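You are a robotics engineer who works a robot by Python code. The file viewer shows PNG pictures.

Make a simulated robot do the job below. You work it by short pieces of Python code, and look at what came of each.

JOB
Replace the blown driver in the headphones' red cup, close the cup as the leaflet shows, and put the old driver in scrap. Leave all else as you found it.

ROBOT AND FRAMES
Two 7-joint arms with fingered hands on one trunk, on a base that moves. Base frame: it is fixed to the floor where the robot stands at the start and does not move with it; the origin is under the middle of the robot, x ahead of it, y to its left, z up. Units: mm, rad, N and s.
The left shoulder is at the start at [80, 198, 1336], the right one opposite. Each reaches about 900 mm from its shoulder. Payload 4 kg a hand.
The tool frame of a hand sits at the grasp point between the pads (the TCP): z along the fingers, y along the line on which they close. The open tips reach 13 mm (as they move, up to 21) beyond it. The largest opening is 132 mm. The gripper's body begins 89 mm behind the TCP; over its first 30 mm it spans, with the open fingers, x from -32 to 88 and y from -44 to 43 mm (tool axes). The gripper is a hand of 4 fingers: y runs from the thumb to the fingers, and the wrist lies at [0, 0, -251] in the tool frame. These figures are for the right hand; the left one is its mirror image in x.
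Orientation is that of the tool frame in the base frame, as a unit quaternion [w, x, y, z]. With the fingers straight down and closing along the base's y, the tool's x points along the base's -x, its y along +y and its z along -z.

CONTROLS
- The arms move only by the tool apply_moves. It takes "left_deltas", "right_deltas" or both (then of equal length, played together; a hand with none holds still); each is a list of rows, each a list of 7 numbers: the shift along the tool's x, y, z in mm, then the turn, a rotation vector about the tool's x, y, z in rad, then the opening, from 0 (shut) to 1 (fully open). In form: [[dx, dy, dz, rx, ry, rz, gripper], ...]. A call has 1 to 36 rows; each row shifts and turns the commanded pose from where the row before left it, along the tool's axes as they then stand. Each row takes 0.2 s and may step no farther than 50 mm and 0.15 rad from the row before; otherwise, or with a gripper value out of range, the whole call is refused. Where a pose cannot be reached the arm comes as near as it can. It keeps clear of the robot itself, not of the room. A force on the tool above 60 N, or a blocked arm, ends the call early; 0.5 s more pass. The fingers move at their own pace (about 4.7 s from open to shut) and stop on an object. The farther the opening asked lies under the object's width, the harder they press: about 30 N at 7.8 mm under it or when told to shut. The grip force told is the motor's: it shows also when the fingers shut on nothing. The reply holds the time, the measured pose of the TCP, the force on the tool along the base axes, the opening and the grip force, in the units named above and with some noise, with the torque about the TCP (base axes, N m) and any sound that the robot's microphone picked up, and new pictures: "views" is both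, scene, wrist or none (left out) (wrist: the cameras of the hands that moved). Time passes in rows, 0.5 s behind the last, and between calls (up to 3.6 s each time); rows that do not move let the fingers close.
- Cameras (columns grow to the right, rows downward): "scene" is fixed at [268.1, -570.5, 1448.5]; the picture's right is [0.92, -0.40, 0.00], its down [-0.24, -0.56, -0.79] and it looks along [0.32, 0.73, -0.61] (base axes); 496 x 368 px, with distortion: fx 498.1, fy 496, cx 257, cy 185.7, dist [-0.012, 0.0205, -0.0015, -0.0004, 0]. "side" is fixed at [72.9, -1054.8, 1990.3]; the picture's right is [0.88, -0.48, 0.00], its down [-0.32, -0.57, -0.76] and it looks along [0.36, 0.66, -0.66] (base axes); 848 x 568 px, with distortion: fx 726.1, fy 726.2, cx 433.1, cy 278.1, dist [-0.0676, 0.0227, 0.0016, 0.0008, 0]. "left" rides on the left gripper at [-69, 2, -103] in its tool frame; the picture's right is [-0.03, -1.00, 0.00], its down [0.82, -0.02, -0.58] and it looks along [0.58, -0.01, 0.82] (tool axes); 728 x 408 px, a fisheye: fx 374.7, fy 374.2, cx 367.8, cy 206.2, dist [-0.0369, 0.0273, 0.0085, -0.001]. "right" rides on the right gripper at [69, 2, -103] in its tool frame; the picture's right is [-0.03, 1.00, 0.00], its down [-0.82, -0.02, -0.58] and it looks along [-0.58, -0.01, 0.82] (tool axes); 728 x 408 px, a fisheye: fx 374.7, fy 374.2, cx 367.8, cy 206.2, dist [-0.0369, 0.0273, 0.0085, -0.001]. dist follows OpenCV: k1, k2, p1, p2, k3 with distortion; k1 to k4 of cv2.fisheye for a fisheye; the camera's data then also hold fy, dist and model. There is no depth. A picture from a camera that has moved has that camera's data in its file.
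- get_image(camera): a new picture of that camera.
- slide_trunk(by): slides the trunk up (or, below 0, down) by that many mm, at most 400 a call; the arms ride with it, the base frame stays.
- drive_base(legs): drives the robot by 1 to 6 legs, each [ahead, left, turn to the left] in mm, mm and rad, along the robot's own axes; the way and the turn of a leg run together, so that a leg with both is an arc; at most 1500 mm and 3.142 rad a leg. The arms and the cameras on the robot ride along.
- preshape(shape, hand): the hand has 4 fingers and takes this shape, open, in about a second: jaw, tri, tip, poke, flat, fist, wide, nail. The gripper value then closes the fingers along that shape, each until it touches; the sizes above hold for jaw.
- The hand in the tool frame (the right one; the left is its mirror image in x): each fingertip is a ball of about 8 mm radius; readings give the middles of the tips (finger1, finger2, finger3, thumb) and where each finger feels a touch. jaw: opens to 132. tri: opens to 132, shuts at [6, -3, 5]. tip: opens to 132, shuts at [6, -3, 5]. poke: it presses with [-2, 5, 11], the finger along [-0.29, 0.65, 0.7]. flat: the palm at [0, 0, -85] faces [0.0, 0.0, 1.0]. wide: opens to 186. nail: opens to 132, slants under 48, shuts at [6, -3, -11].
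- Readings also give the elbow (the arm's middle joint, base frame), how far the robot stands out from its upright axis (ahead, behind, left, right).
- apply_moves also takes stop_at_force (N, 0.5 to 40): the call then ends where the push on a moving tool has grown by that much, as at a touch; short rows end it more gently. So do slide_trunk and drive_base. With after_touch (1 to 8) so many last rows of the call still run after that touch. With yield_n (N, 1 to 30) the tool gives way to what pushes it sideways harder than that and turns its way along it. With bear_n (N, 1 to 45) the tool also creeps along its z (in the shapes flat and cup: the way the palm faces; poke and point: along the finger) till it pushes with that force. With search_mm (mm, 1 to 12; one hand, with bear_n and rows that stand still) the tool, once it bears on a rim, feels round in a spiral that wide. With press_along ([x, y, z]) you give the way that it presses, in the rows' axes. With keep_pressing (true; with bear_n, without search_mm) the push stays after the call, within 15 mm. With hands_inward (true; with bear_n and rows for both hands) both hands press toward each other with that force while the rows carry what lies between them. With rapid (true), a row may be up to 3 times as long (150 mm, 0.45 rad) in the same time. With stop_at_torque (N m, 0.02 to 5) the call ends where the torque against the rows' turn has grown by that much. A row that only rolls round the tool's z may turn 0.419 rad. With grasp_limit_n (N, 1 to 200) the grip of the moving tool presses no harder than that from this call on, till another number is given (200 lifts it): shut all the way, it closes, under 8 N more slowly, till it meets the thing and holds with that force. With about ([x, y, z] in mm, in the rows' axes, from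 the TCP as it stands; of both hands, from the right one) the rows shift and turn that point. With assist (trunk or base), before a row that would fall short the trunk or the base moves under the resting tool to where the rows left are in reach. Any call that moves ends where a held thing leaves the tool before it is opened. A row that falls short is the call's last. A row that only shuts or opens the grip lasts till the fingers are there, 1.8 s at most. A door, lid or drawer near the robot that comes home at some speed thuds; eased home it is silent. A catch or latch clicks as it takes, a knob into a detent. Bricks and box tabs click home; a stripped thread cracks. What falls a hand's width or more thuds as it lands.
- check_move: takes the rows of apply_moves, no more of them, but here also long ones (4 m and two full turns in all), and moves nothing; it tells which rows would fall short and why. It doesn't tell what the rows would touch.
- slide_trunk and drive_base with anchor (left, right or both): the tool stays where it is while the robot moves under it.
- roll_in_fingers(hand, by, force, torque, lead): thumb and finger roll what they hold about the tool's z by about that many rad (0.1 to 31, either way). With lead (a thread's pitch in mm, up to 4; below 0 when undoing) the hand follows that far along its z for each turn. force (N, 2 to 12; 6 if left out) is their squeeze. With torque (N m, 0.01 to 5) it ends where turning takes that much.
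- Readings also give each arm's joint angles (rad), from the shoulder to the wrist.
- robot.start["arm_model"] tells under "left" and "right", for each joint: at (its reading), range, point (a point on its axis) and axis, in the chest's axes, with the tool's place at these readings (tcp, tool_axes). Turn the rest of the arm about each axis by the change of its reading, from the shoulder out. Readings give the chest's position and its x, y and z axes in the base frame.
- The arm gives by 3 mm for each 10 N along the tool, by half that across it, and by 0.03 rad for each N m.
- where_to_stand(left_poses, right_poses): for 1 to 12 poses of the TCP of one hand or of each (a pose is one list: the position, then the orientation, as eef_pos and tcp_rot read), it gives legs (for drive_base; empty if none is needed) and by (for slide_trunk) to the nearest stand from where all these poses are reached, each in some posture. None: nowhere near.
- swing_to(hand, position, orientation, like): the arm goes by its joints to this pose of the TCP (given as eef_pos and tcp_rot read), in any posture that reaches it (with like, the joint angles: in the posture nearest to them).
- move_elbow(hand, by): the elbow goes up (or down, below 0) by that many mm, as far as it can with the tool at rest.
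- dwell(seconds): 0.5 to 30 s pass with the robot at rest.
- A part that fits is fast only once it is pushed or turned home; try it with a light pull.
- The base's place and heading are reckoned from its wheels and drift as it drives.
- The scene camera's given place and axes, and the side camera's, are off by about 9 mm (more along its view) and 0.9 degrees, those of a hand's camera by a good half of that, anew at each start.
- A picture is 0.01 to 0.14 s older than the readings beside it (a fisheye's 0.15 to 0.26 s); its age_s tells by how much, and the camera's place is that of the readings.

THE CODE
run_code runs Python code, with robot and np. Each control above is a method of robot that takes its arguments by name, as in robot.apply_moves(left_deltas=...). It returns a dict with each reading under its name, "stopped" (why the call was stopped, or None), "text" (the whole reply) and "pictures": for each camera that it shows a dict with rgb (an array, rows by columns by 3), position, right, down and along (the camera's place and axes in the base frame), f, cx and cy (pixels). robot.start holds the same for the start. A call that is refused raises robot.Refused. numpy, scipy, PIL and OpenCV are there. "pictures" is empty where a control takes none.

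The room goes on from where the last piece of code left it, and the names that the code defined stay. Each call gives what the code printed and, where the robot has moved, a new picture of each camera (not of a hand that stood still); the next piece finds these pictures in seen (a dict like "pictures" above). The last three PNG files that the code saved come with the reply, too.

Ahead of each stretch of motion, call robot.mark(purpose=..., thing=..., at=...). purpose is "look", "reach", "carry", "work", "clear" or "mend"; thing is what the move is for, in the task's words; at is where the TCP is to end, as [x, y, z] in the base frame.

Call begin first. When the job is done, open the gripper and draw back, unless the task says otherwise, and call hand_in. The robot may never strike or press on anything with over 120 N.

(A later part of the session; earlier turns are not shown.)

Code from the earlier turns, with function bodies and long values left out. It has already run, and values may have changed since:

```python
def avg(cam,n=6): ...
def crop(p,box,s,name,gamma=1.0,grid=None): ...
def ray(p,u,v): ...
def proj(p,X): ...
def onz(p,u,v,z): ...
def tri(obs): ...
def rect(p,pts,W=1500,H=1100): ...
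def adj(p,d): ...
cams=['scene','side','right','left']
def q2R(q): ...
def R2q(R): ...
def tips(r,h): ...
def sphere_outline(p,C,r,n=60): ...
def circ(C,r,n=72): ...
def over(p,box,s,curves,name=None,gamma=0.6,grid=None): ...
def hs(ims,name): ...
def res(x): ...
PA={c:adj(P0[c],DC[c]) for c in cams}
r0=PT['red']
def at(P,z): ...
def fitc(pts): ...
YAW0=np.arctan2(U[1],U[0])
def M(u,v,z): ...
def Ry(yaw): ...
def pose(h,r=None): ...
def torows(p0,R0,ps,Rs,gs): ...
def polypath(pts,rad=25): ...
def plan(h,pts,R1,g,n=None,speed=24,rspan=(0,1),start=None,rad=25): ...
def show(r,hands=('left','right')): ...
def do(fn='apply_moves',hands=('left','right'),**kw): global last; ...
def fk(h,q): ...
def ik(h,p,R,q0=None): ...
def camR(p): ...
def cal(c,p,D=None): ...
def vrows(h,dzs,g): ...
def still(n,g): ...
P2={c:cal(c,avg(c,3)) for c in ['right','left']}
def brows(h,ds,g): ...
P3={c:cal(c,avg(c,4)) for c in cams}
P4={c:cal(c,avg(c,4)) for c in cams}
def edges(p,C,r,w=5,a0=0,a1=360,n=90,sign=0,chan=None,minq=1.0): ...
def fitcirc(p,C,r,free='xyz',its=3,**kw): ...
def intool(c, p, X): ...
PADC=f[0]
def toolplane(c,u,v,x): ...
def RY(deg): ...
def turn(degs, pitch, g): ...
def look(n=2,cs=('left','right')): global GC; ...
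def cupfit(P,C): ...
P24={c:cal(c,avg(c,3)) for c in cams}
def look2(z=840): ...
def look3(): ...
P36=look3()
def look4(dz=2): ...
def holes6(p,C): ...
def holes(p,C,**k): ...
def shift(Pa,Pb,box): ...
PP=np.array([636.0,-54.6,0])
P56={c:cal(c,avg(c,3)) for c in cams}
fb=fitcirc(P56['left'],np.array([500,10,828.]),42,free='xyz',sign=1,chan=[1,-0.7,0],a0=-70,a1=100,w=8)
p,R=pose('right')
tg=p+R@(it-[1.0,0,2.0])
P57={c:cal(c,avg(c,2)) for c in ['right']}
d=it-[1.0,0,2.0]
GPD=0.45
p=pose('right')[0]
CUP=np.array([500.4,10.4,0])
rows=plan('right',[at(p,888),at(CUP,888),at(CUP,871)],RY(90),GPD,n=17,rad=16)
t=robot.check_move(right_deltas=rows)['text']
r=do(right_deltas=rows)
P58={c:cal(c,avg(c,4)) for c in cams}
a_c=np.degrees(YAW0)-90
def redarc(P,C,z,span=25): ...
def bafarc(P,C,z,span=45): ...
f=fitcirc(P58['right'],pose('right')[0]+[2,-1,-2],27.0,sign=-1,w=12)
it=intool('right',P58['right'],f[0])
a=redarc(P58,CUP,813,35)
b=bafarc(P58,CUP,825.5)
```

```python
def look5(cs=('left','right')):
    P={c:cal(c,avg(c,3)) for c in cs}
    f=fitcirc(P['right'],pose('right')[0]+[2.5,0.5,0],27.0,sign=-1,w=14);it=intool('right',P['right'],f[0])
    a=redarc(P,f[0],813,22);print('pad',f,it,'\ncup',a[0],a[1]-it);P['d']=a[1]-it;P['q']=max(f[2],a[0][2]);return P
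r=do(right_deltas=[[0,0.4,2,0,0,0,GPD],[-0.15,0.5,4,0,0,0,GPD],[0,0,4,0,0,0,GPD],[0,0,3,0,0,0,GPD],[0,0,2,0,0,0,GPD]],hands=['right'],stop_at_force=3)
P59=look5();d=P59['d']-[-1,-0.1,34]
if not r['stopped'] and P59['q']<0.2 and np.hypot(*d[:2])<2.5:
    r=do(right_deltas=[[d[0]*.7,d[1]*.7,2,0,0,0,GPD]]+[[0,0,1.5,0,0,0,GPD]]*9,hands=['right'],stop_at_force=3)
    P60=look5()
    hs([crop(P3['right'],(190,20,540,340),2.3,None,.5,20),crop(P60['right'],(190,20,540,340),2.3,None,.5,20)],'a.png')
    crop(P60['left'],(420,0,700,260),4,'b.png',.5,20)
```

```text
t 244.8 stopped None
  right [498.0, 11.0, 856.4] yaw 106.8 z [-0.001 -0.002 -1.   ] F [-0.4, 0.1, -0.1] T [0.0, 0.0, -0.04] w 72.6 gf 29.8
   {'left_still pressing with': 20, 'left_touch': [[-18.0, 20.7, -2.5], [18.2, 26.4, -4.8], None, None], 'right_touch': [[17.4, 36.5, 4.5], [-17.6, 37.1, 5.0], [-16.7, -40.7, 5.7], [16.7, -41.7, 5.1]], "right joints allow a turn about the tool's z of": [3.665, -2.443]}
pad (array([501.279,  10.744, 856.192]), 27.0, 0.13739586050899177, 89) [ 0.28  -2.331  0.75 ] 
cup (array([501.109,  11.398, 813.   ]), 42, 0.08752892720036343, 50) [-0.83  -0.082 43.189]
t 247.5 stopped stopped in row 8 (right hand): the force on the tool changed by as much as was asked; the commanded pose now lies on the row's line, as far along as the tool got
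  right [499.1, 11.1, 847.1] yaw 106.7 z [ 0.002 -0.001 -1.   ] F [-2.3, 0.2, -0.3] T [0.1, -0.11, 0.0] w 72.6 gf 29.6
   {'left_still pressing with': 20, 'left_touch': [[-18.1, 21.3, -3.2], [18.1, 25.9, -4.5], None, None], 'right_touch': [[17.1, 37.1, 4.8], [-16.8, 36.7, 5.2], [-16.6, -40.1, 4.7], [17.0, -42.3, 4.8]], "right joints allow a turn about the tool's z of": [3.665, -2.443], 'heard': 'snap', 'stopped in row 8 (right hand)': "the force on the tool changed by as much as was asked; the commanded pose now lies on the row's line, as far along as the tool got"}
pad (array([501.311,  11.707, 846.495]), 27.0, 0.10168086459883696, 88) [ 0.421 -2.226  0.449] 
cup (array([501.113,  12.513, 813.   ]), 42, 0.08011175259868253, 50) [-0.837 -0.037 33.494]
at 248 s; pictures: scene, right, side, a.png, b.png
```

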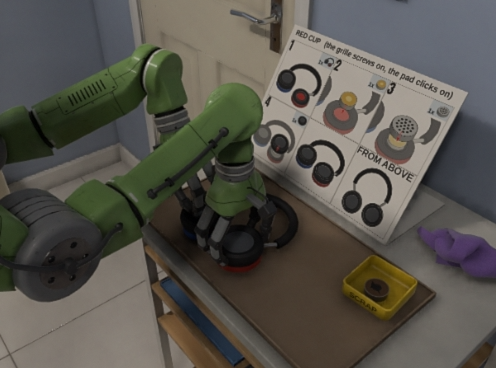

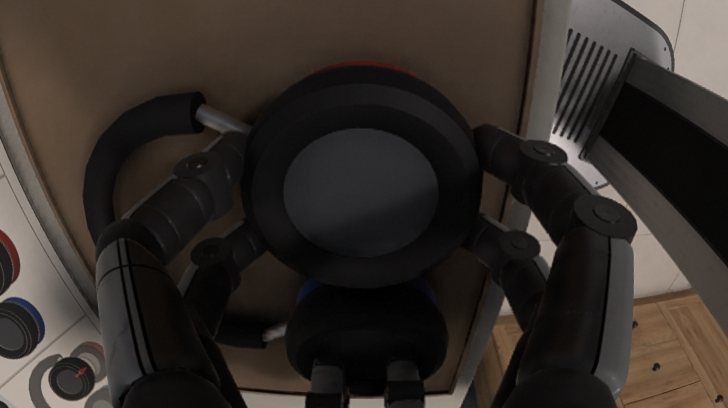

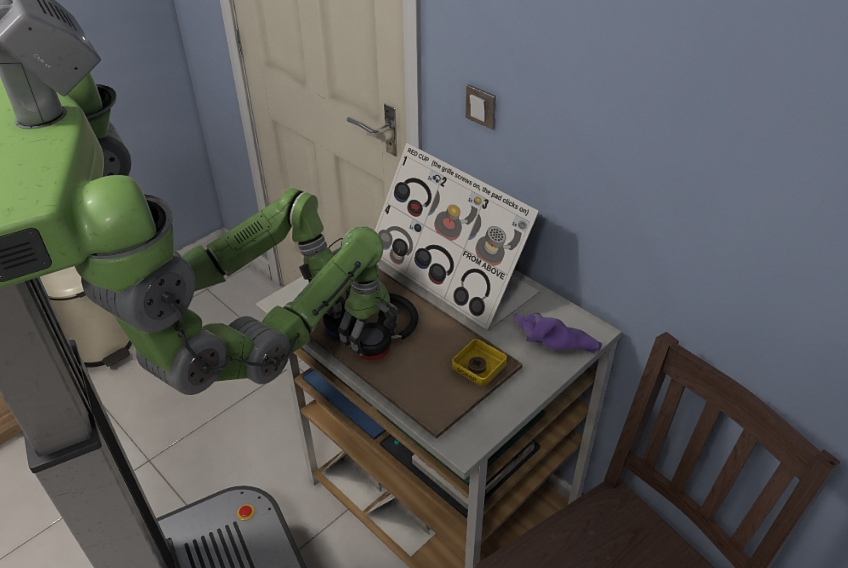

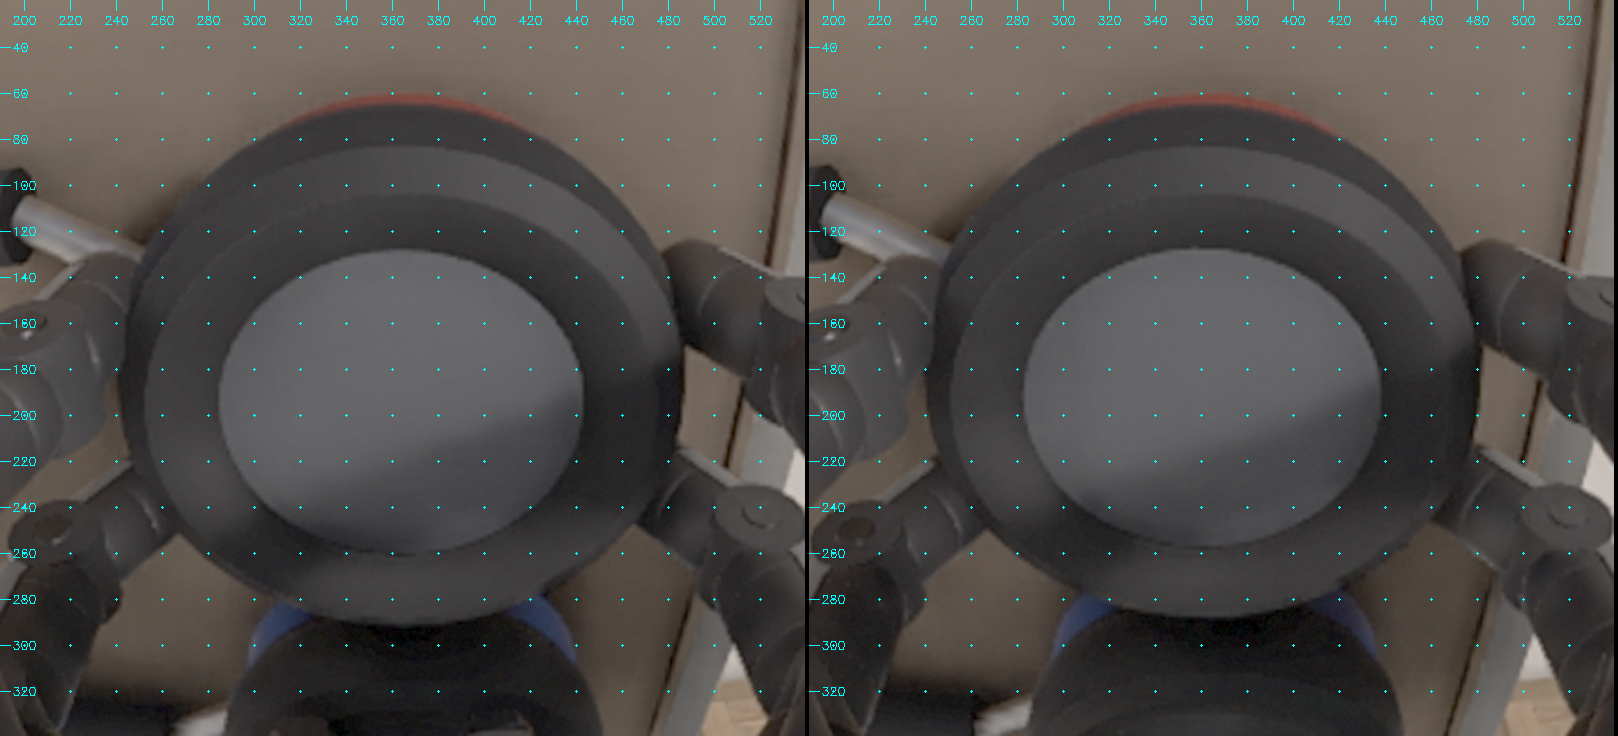

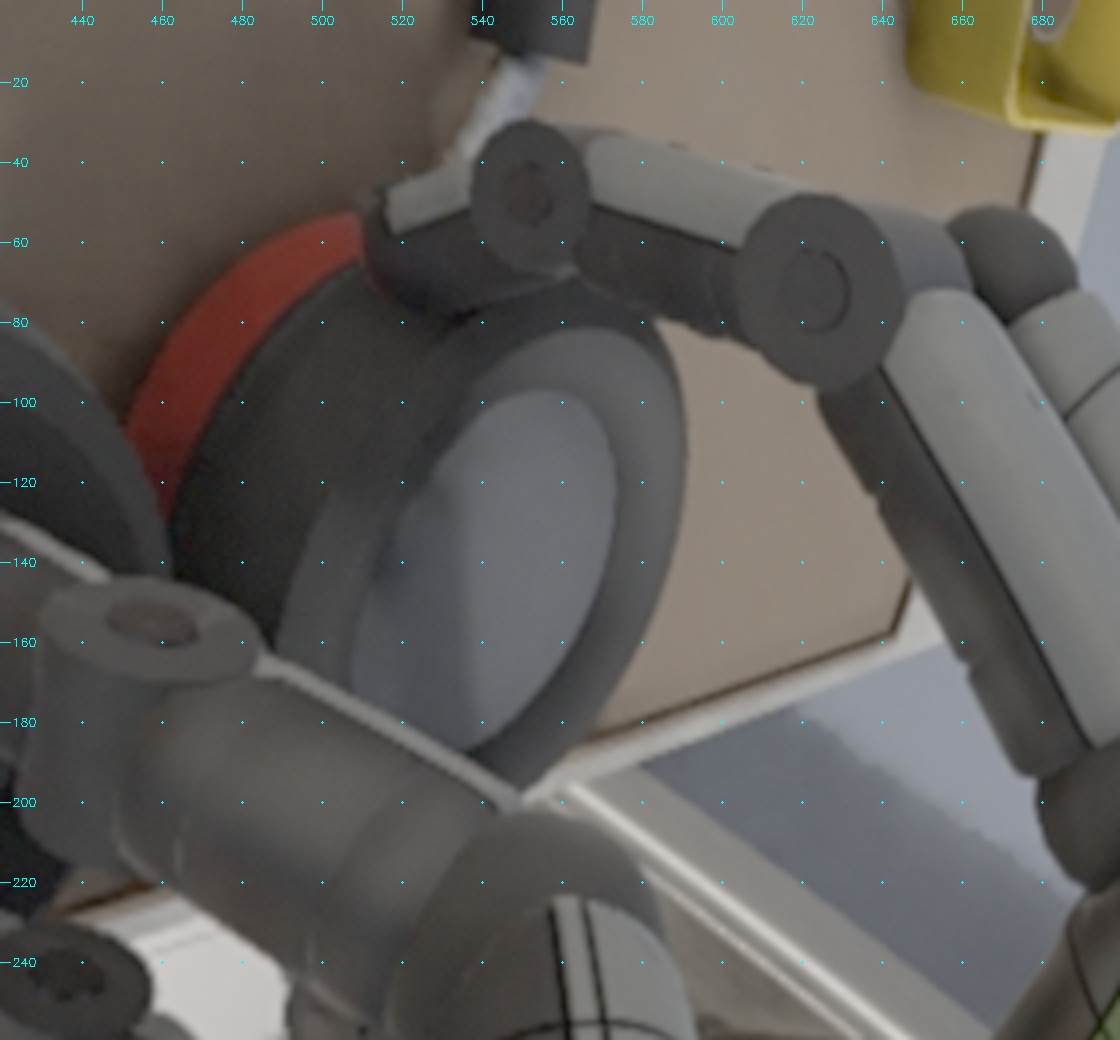

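```python
robot.mark(purpose='work',thing="pad (press home, light pull)",at=pose('right')[0].tolist())
r=do(right_deltas=[[0,0,1.2,0,0,0,GPD]]*3+still(2,GPD),hands=['right'])
r=do(right_deltas=[[0,0,-1.2,0,0,0,GPD]]*3,hands=['right'])
r=do(right_deltas=[[0,0,-0.6,0,0,0,GPD]]*7,hands=['right'],stop_at_force=2)
P61=look5()
for nm,box in [('red edge',(445,55,490,120)),('band',(530,2,575,25))]:
    print(nm,shift(P60['left'],P61['left'],box))
hs([crop(P['left'],(430,0,630,220),4,None,.5,20) for P in (P60,P61)],'b.png')
```

```text
t 249.3 stopped None
  right [498.8, 11.0, 846.9] yaw 106.7 z [ 0.004 -0.001 -1.   ] F [0.9, 0.9, 3.1] T [0.05, -0.08, 0.04] w 72.6 gf 29.5
   {'left_mean force': [0.4, 0.65, 19.17], 'left_still pressing with': 20, 'left_touch': [[-19.1, 21.3, -3.0], [18.3, 25.9, -5.1], None, None], 'right_mean force': [1.03, 0.34, 3.94], 'right_touch': [[16.6, 37.3, 4.3], [-16.7, 36.7, 5.4], [-17.5, -40.8, 5.1], [17.0, -42.0, 4.3]], "right joints allow a turn about the tool's z of": [3.665, -2.443]}
t 250.4 stopped None
  right [497.8, 10.4, 847.9] yaw 106.6 z [ 0.003 -0.002 -1.   ] F [0.4, 1.2, -2.5] T [0.09, -0.14, -0.07] w 72.6 gf 30.0
   {'left_still pressing with': 20, 'left_touch': [[-17.9, 20.7, -3.2], [18.3, 25.8, -5.3], None, None], 'right_touch': [[17.0, 37.6, 5.6], [-17.0, 36.6, 4.4], [-16.8, -41.9, 4.2], [16.7, -42.0, 5.1]], "right joints allow a turn about the tool's z of": [3.665, -2.443]}
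t 252.0 stopped stopped in row 5 (right hand): the force on the tool changed by as much as was asked; the commanded pose now lies on the row's line, as far along as the tool got
  right [499.0, 10.8, 847.4] yaw 106.7 z [ 0.003 -0.002 -1.   ] F [0.0, 0.7, -2.2] T [-0.02, -0.08, 0.02] w 72.6 gf 30.4
   {'left_still pressing with': 20, 'left_touch': [[-18.0, 21.6, -2.8], [19.3, 26.4, -5.2], None, None], 'right_touch': [[16.5, 36.7, 5.4], [-16.7, 37.4, 5.6], [-16.9, -40.8, 5.1], [16.8, -42.1, 5.2]], "right joints allow a turn about the tool's z of": [3.665, -2.443], 'stopped in row 5 (right hand)': "the force on the tool changed by as much as was asked; the commanded pose now lies on the row's line, as far along as the tool got"}
pad (array([501.878,  11.074, 846.034]), 27.0, 0.13610117982858583, 89) [ 0.246 -2.267  0.783] 
cup (array([501.974,  11.622, 813.   ]), 42, 0.10848365225078993, 50) [-0.584 -0.2   33.032]
red edge (array([0.74, 0.92]), 0.991)
band (array([1.42, 1.01]), 0.982)
at 252 s; pictures: scene, side, b.png
```

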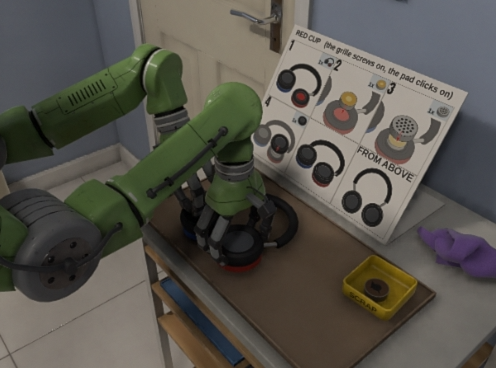

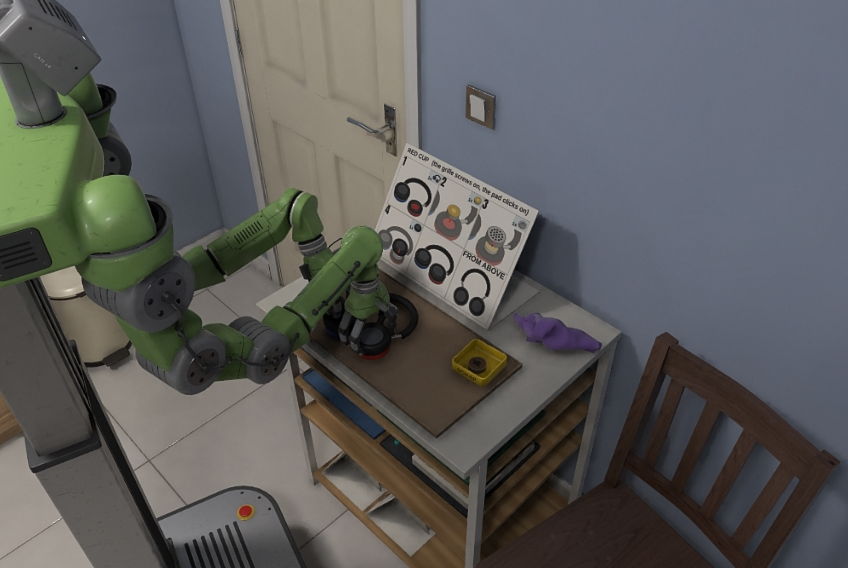

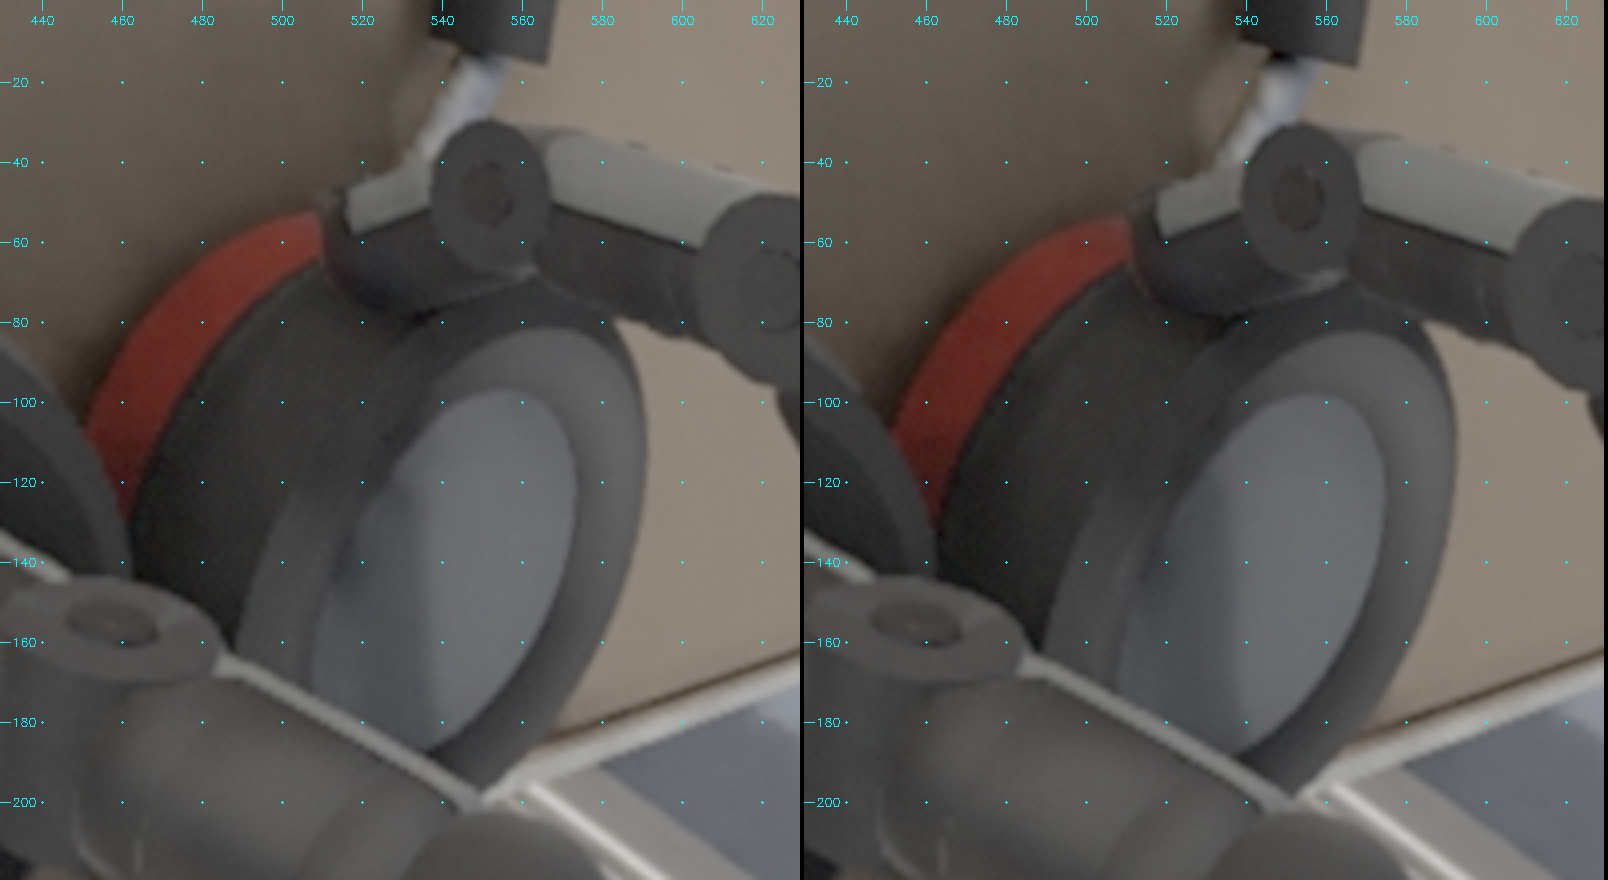

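```python
robot.mark(purpose='clear',thing="headphones",at=[430,-90,965])
r=do(right_deltas=[[0,0,1.5,0,0,0,GPD]]+still(2,96/132),hands=['right'])
p=pose('right')[0];pl=pose('left')[0];n=22
rrows=plan('right',[at(p,920),[430,-90,965]],None,1,n=n,rad=35)
lrows=plan('left',[at(pl,920),[430,205,965]],Ry(YAW0),1,n=n,rad=35,rspan=(0.15,1))
for i in range(5): lrows[i][6]=0;rrows[i][6]=96/132
t=robot.check_move(left_deltas=lrows,right_deltas=rrows)['text'];print(t)
assert t.startswith('every')
r=do(left_deltas=lrows,right_deltas=rrows)
```

```text
t 254.2 stopped None
  right [499.2, 9.0, 846.7] yaw 106.7 z [-0.002 -0.003 -1.   ] F [0.0, 0.4, 0.1] T [0.04, -0.02, 0.01] w 96.0 gf 0.1
   {'left_mean force': [0.13, 0.17, 19.5], 'left_still pressing with': 20, 'left_touch': [[-18.4, 20.4, -2.9], [17.2, 26.2, -4.3], None, None], 'right_mean force': [-0.04, 0.42, -0.03], "right joints allow a turn about the tool's z of": [3.665, -2.443]}
every row is in reach
left fingertips at the last pose, as now bent (base frame): [[446.0, 209.0, 954.0], [410.0, 203.0, 957.0], [414.0, 192.0, 951.0], [450.0, 197.0, 952.0]]
right fingertips at the last pose, as now bent (base frame): [[381.0, -122.0, 960.0], [371.0, -87.0, 960.0], [478.0, -55.0, 960.0], [488.0, -90.0, 960.0]]
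t 259.8 stopped None
  left [429.9, 205.6, 954.5] yaw 16.2 z [ 0.003 -0.01  -1.   ] F [0.5, 0.0, 0.2] T [0.0, -0.01, -0.02] w 131.6 gf 0.1
  right [429.4, -89.1, 965.5] yaw 106.7 z [-0.002 -0.003 -1.   ] F [0.5, -0.1, 0.8] T [0.0, 0.01, -0.02] w 131.6 gf 0.1
   {"left joints allow a turn about the tool's z of": [0.698, -5.585], "right joints allow a turn about the tool's z of": [4.189, -1.92]}
at 260 s; pictures: scene, right, left, side
```

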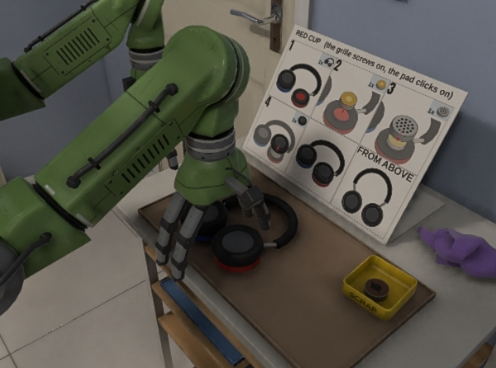

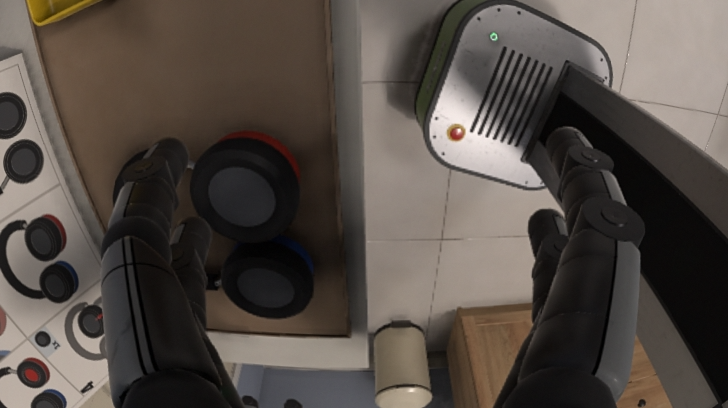

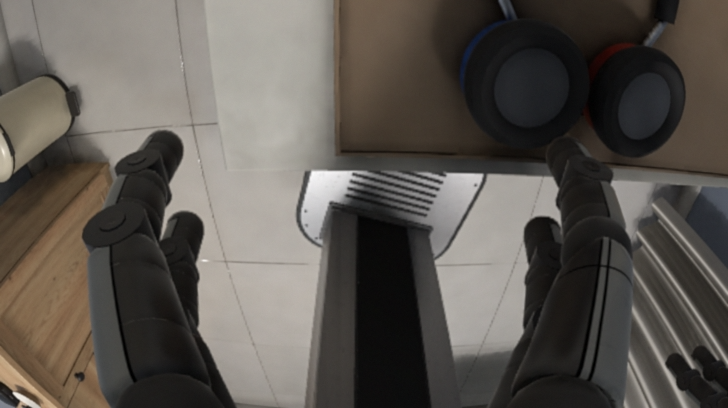

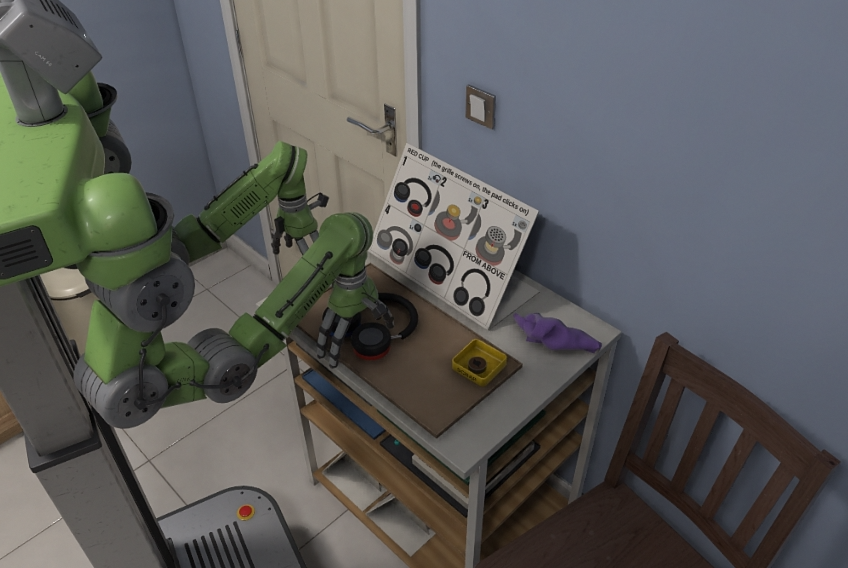

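```python
PE={c:cal(c,avg(c,4)) for c in cams}
hs([crop(P['scene'],(170,180,440,330),3,None,.6,20) for P in (PA,PE)],'a.png')
hs([crop(P['scene'],(200,210,290,280),9,None,.5,10) for P in (PA,PE)],'b.png')
hs([crop(PE[c],(0,0,728,408),1,None,.7) for c in ('left','right')],'c.png')
for P in (PA,PE): print(fitcirc(P['scene'],r0,27,free='xy',sign=-1,w=4))
```

```text
(array([501.293,  12.33 , 847.428]), 27, 0.33394199108384903, 90)
(array([501.086,   9.804, 847.428]), 27, 0.30438714988135906, 90)
at 260 s; pictures: a.png, b.png, c.png
```

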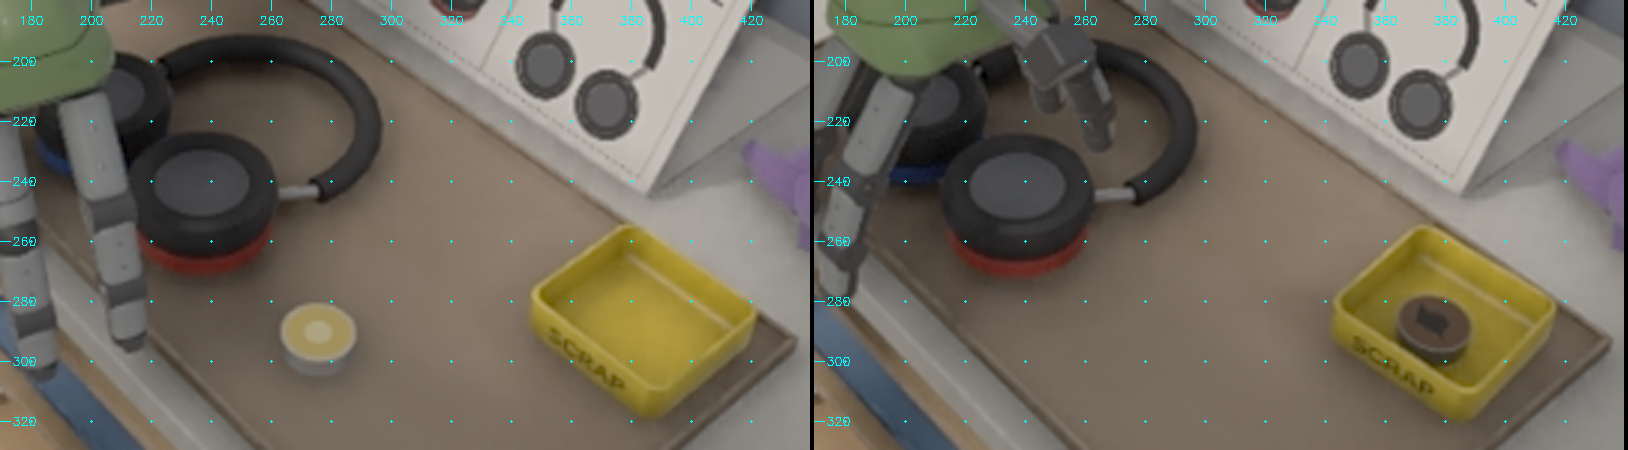

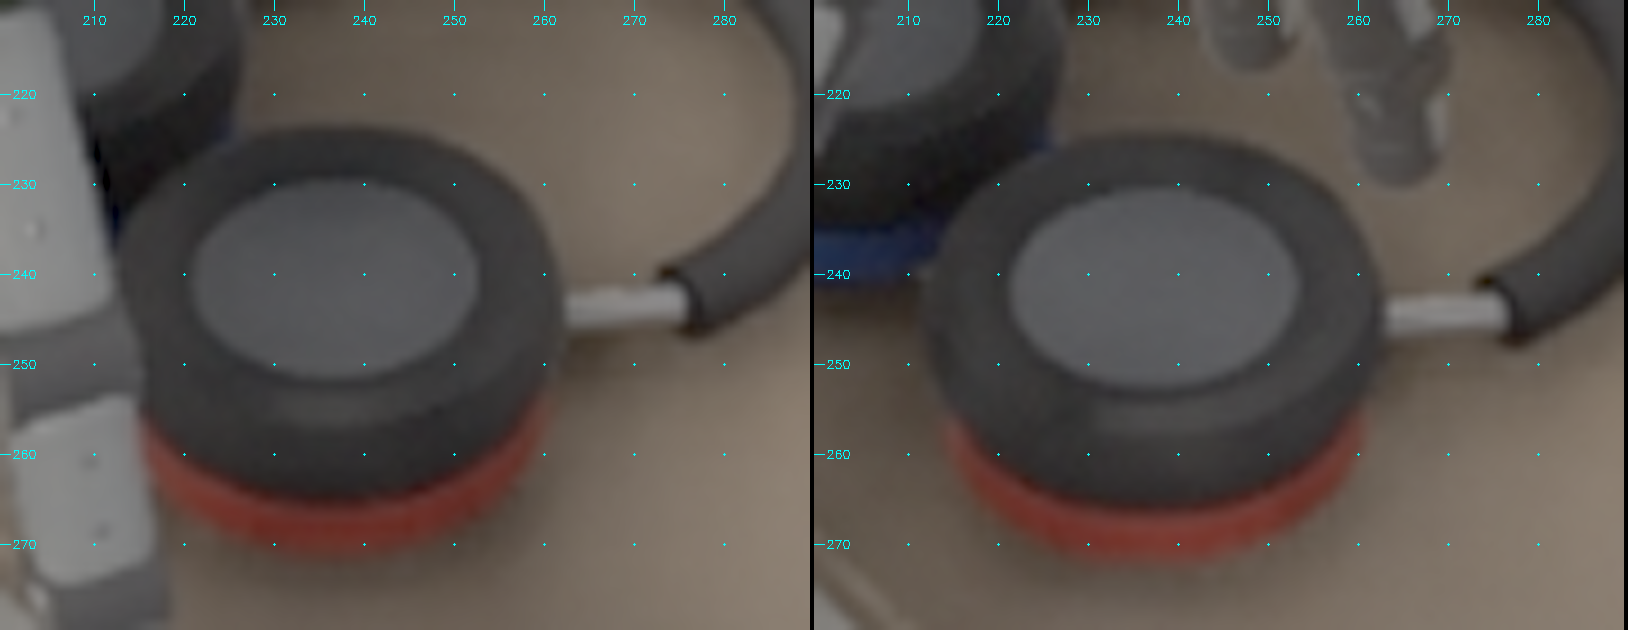

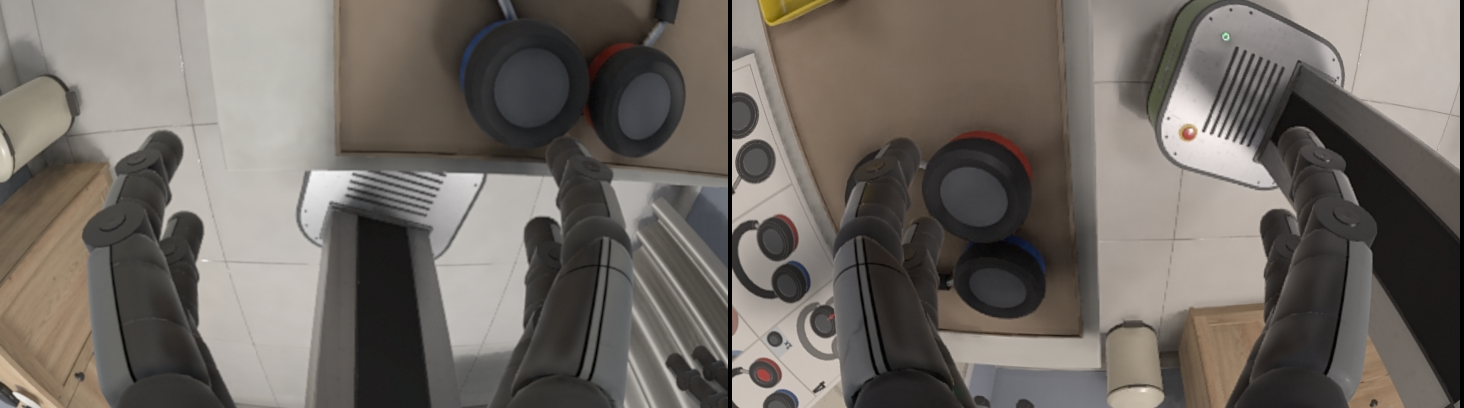

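Request:
hand_in()

```text
Handed in.
```

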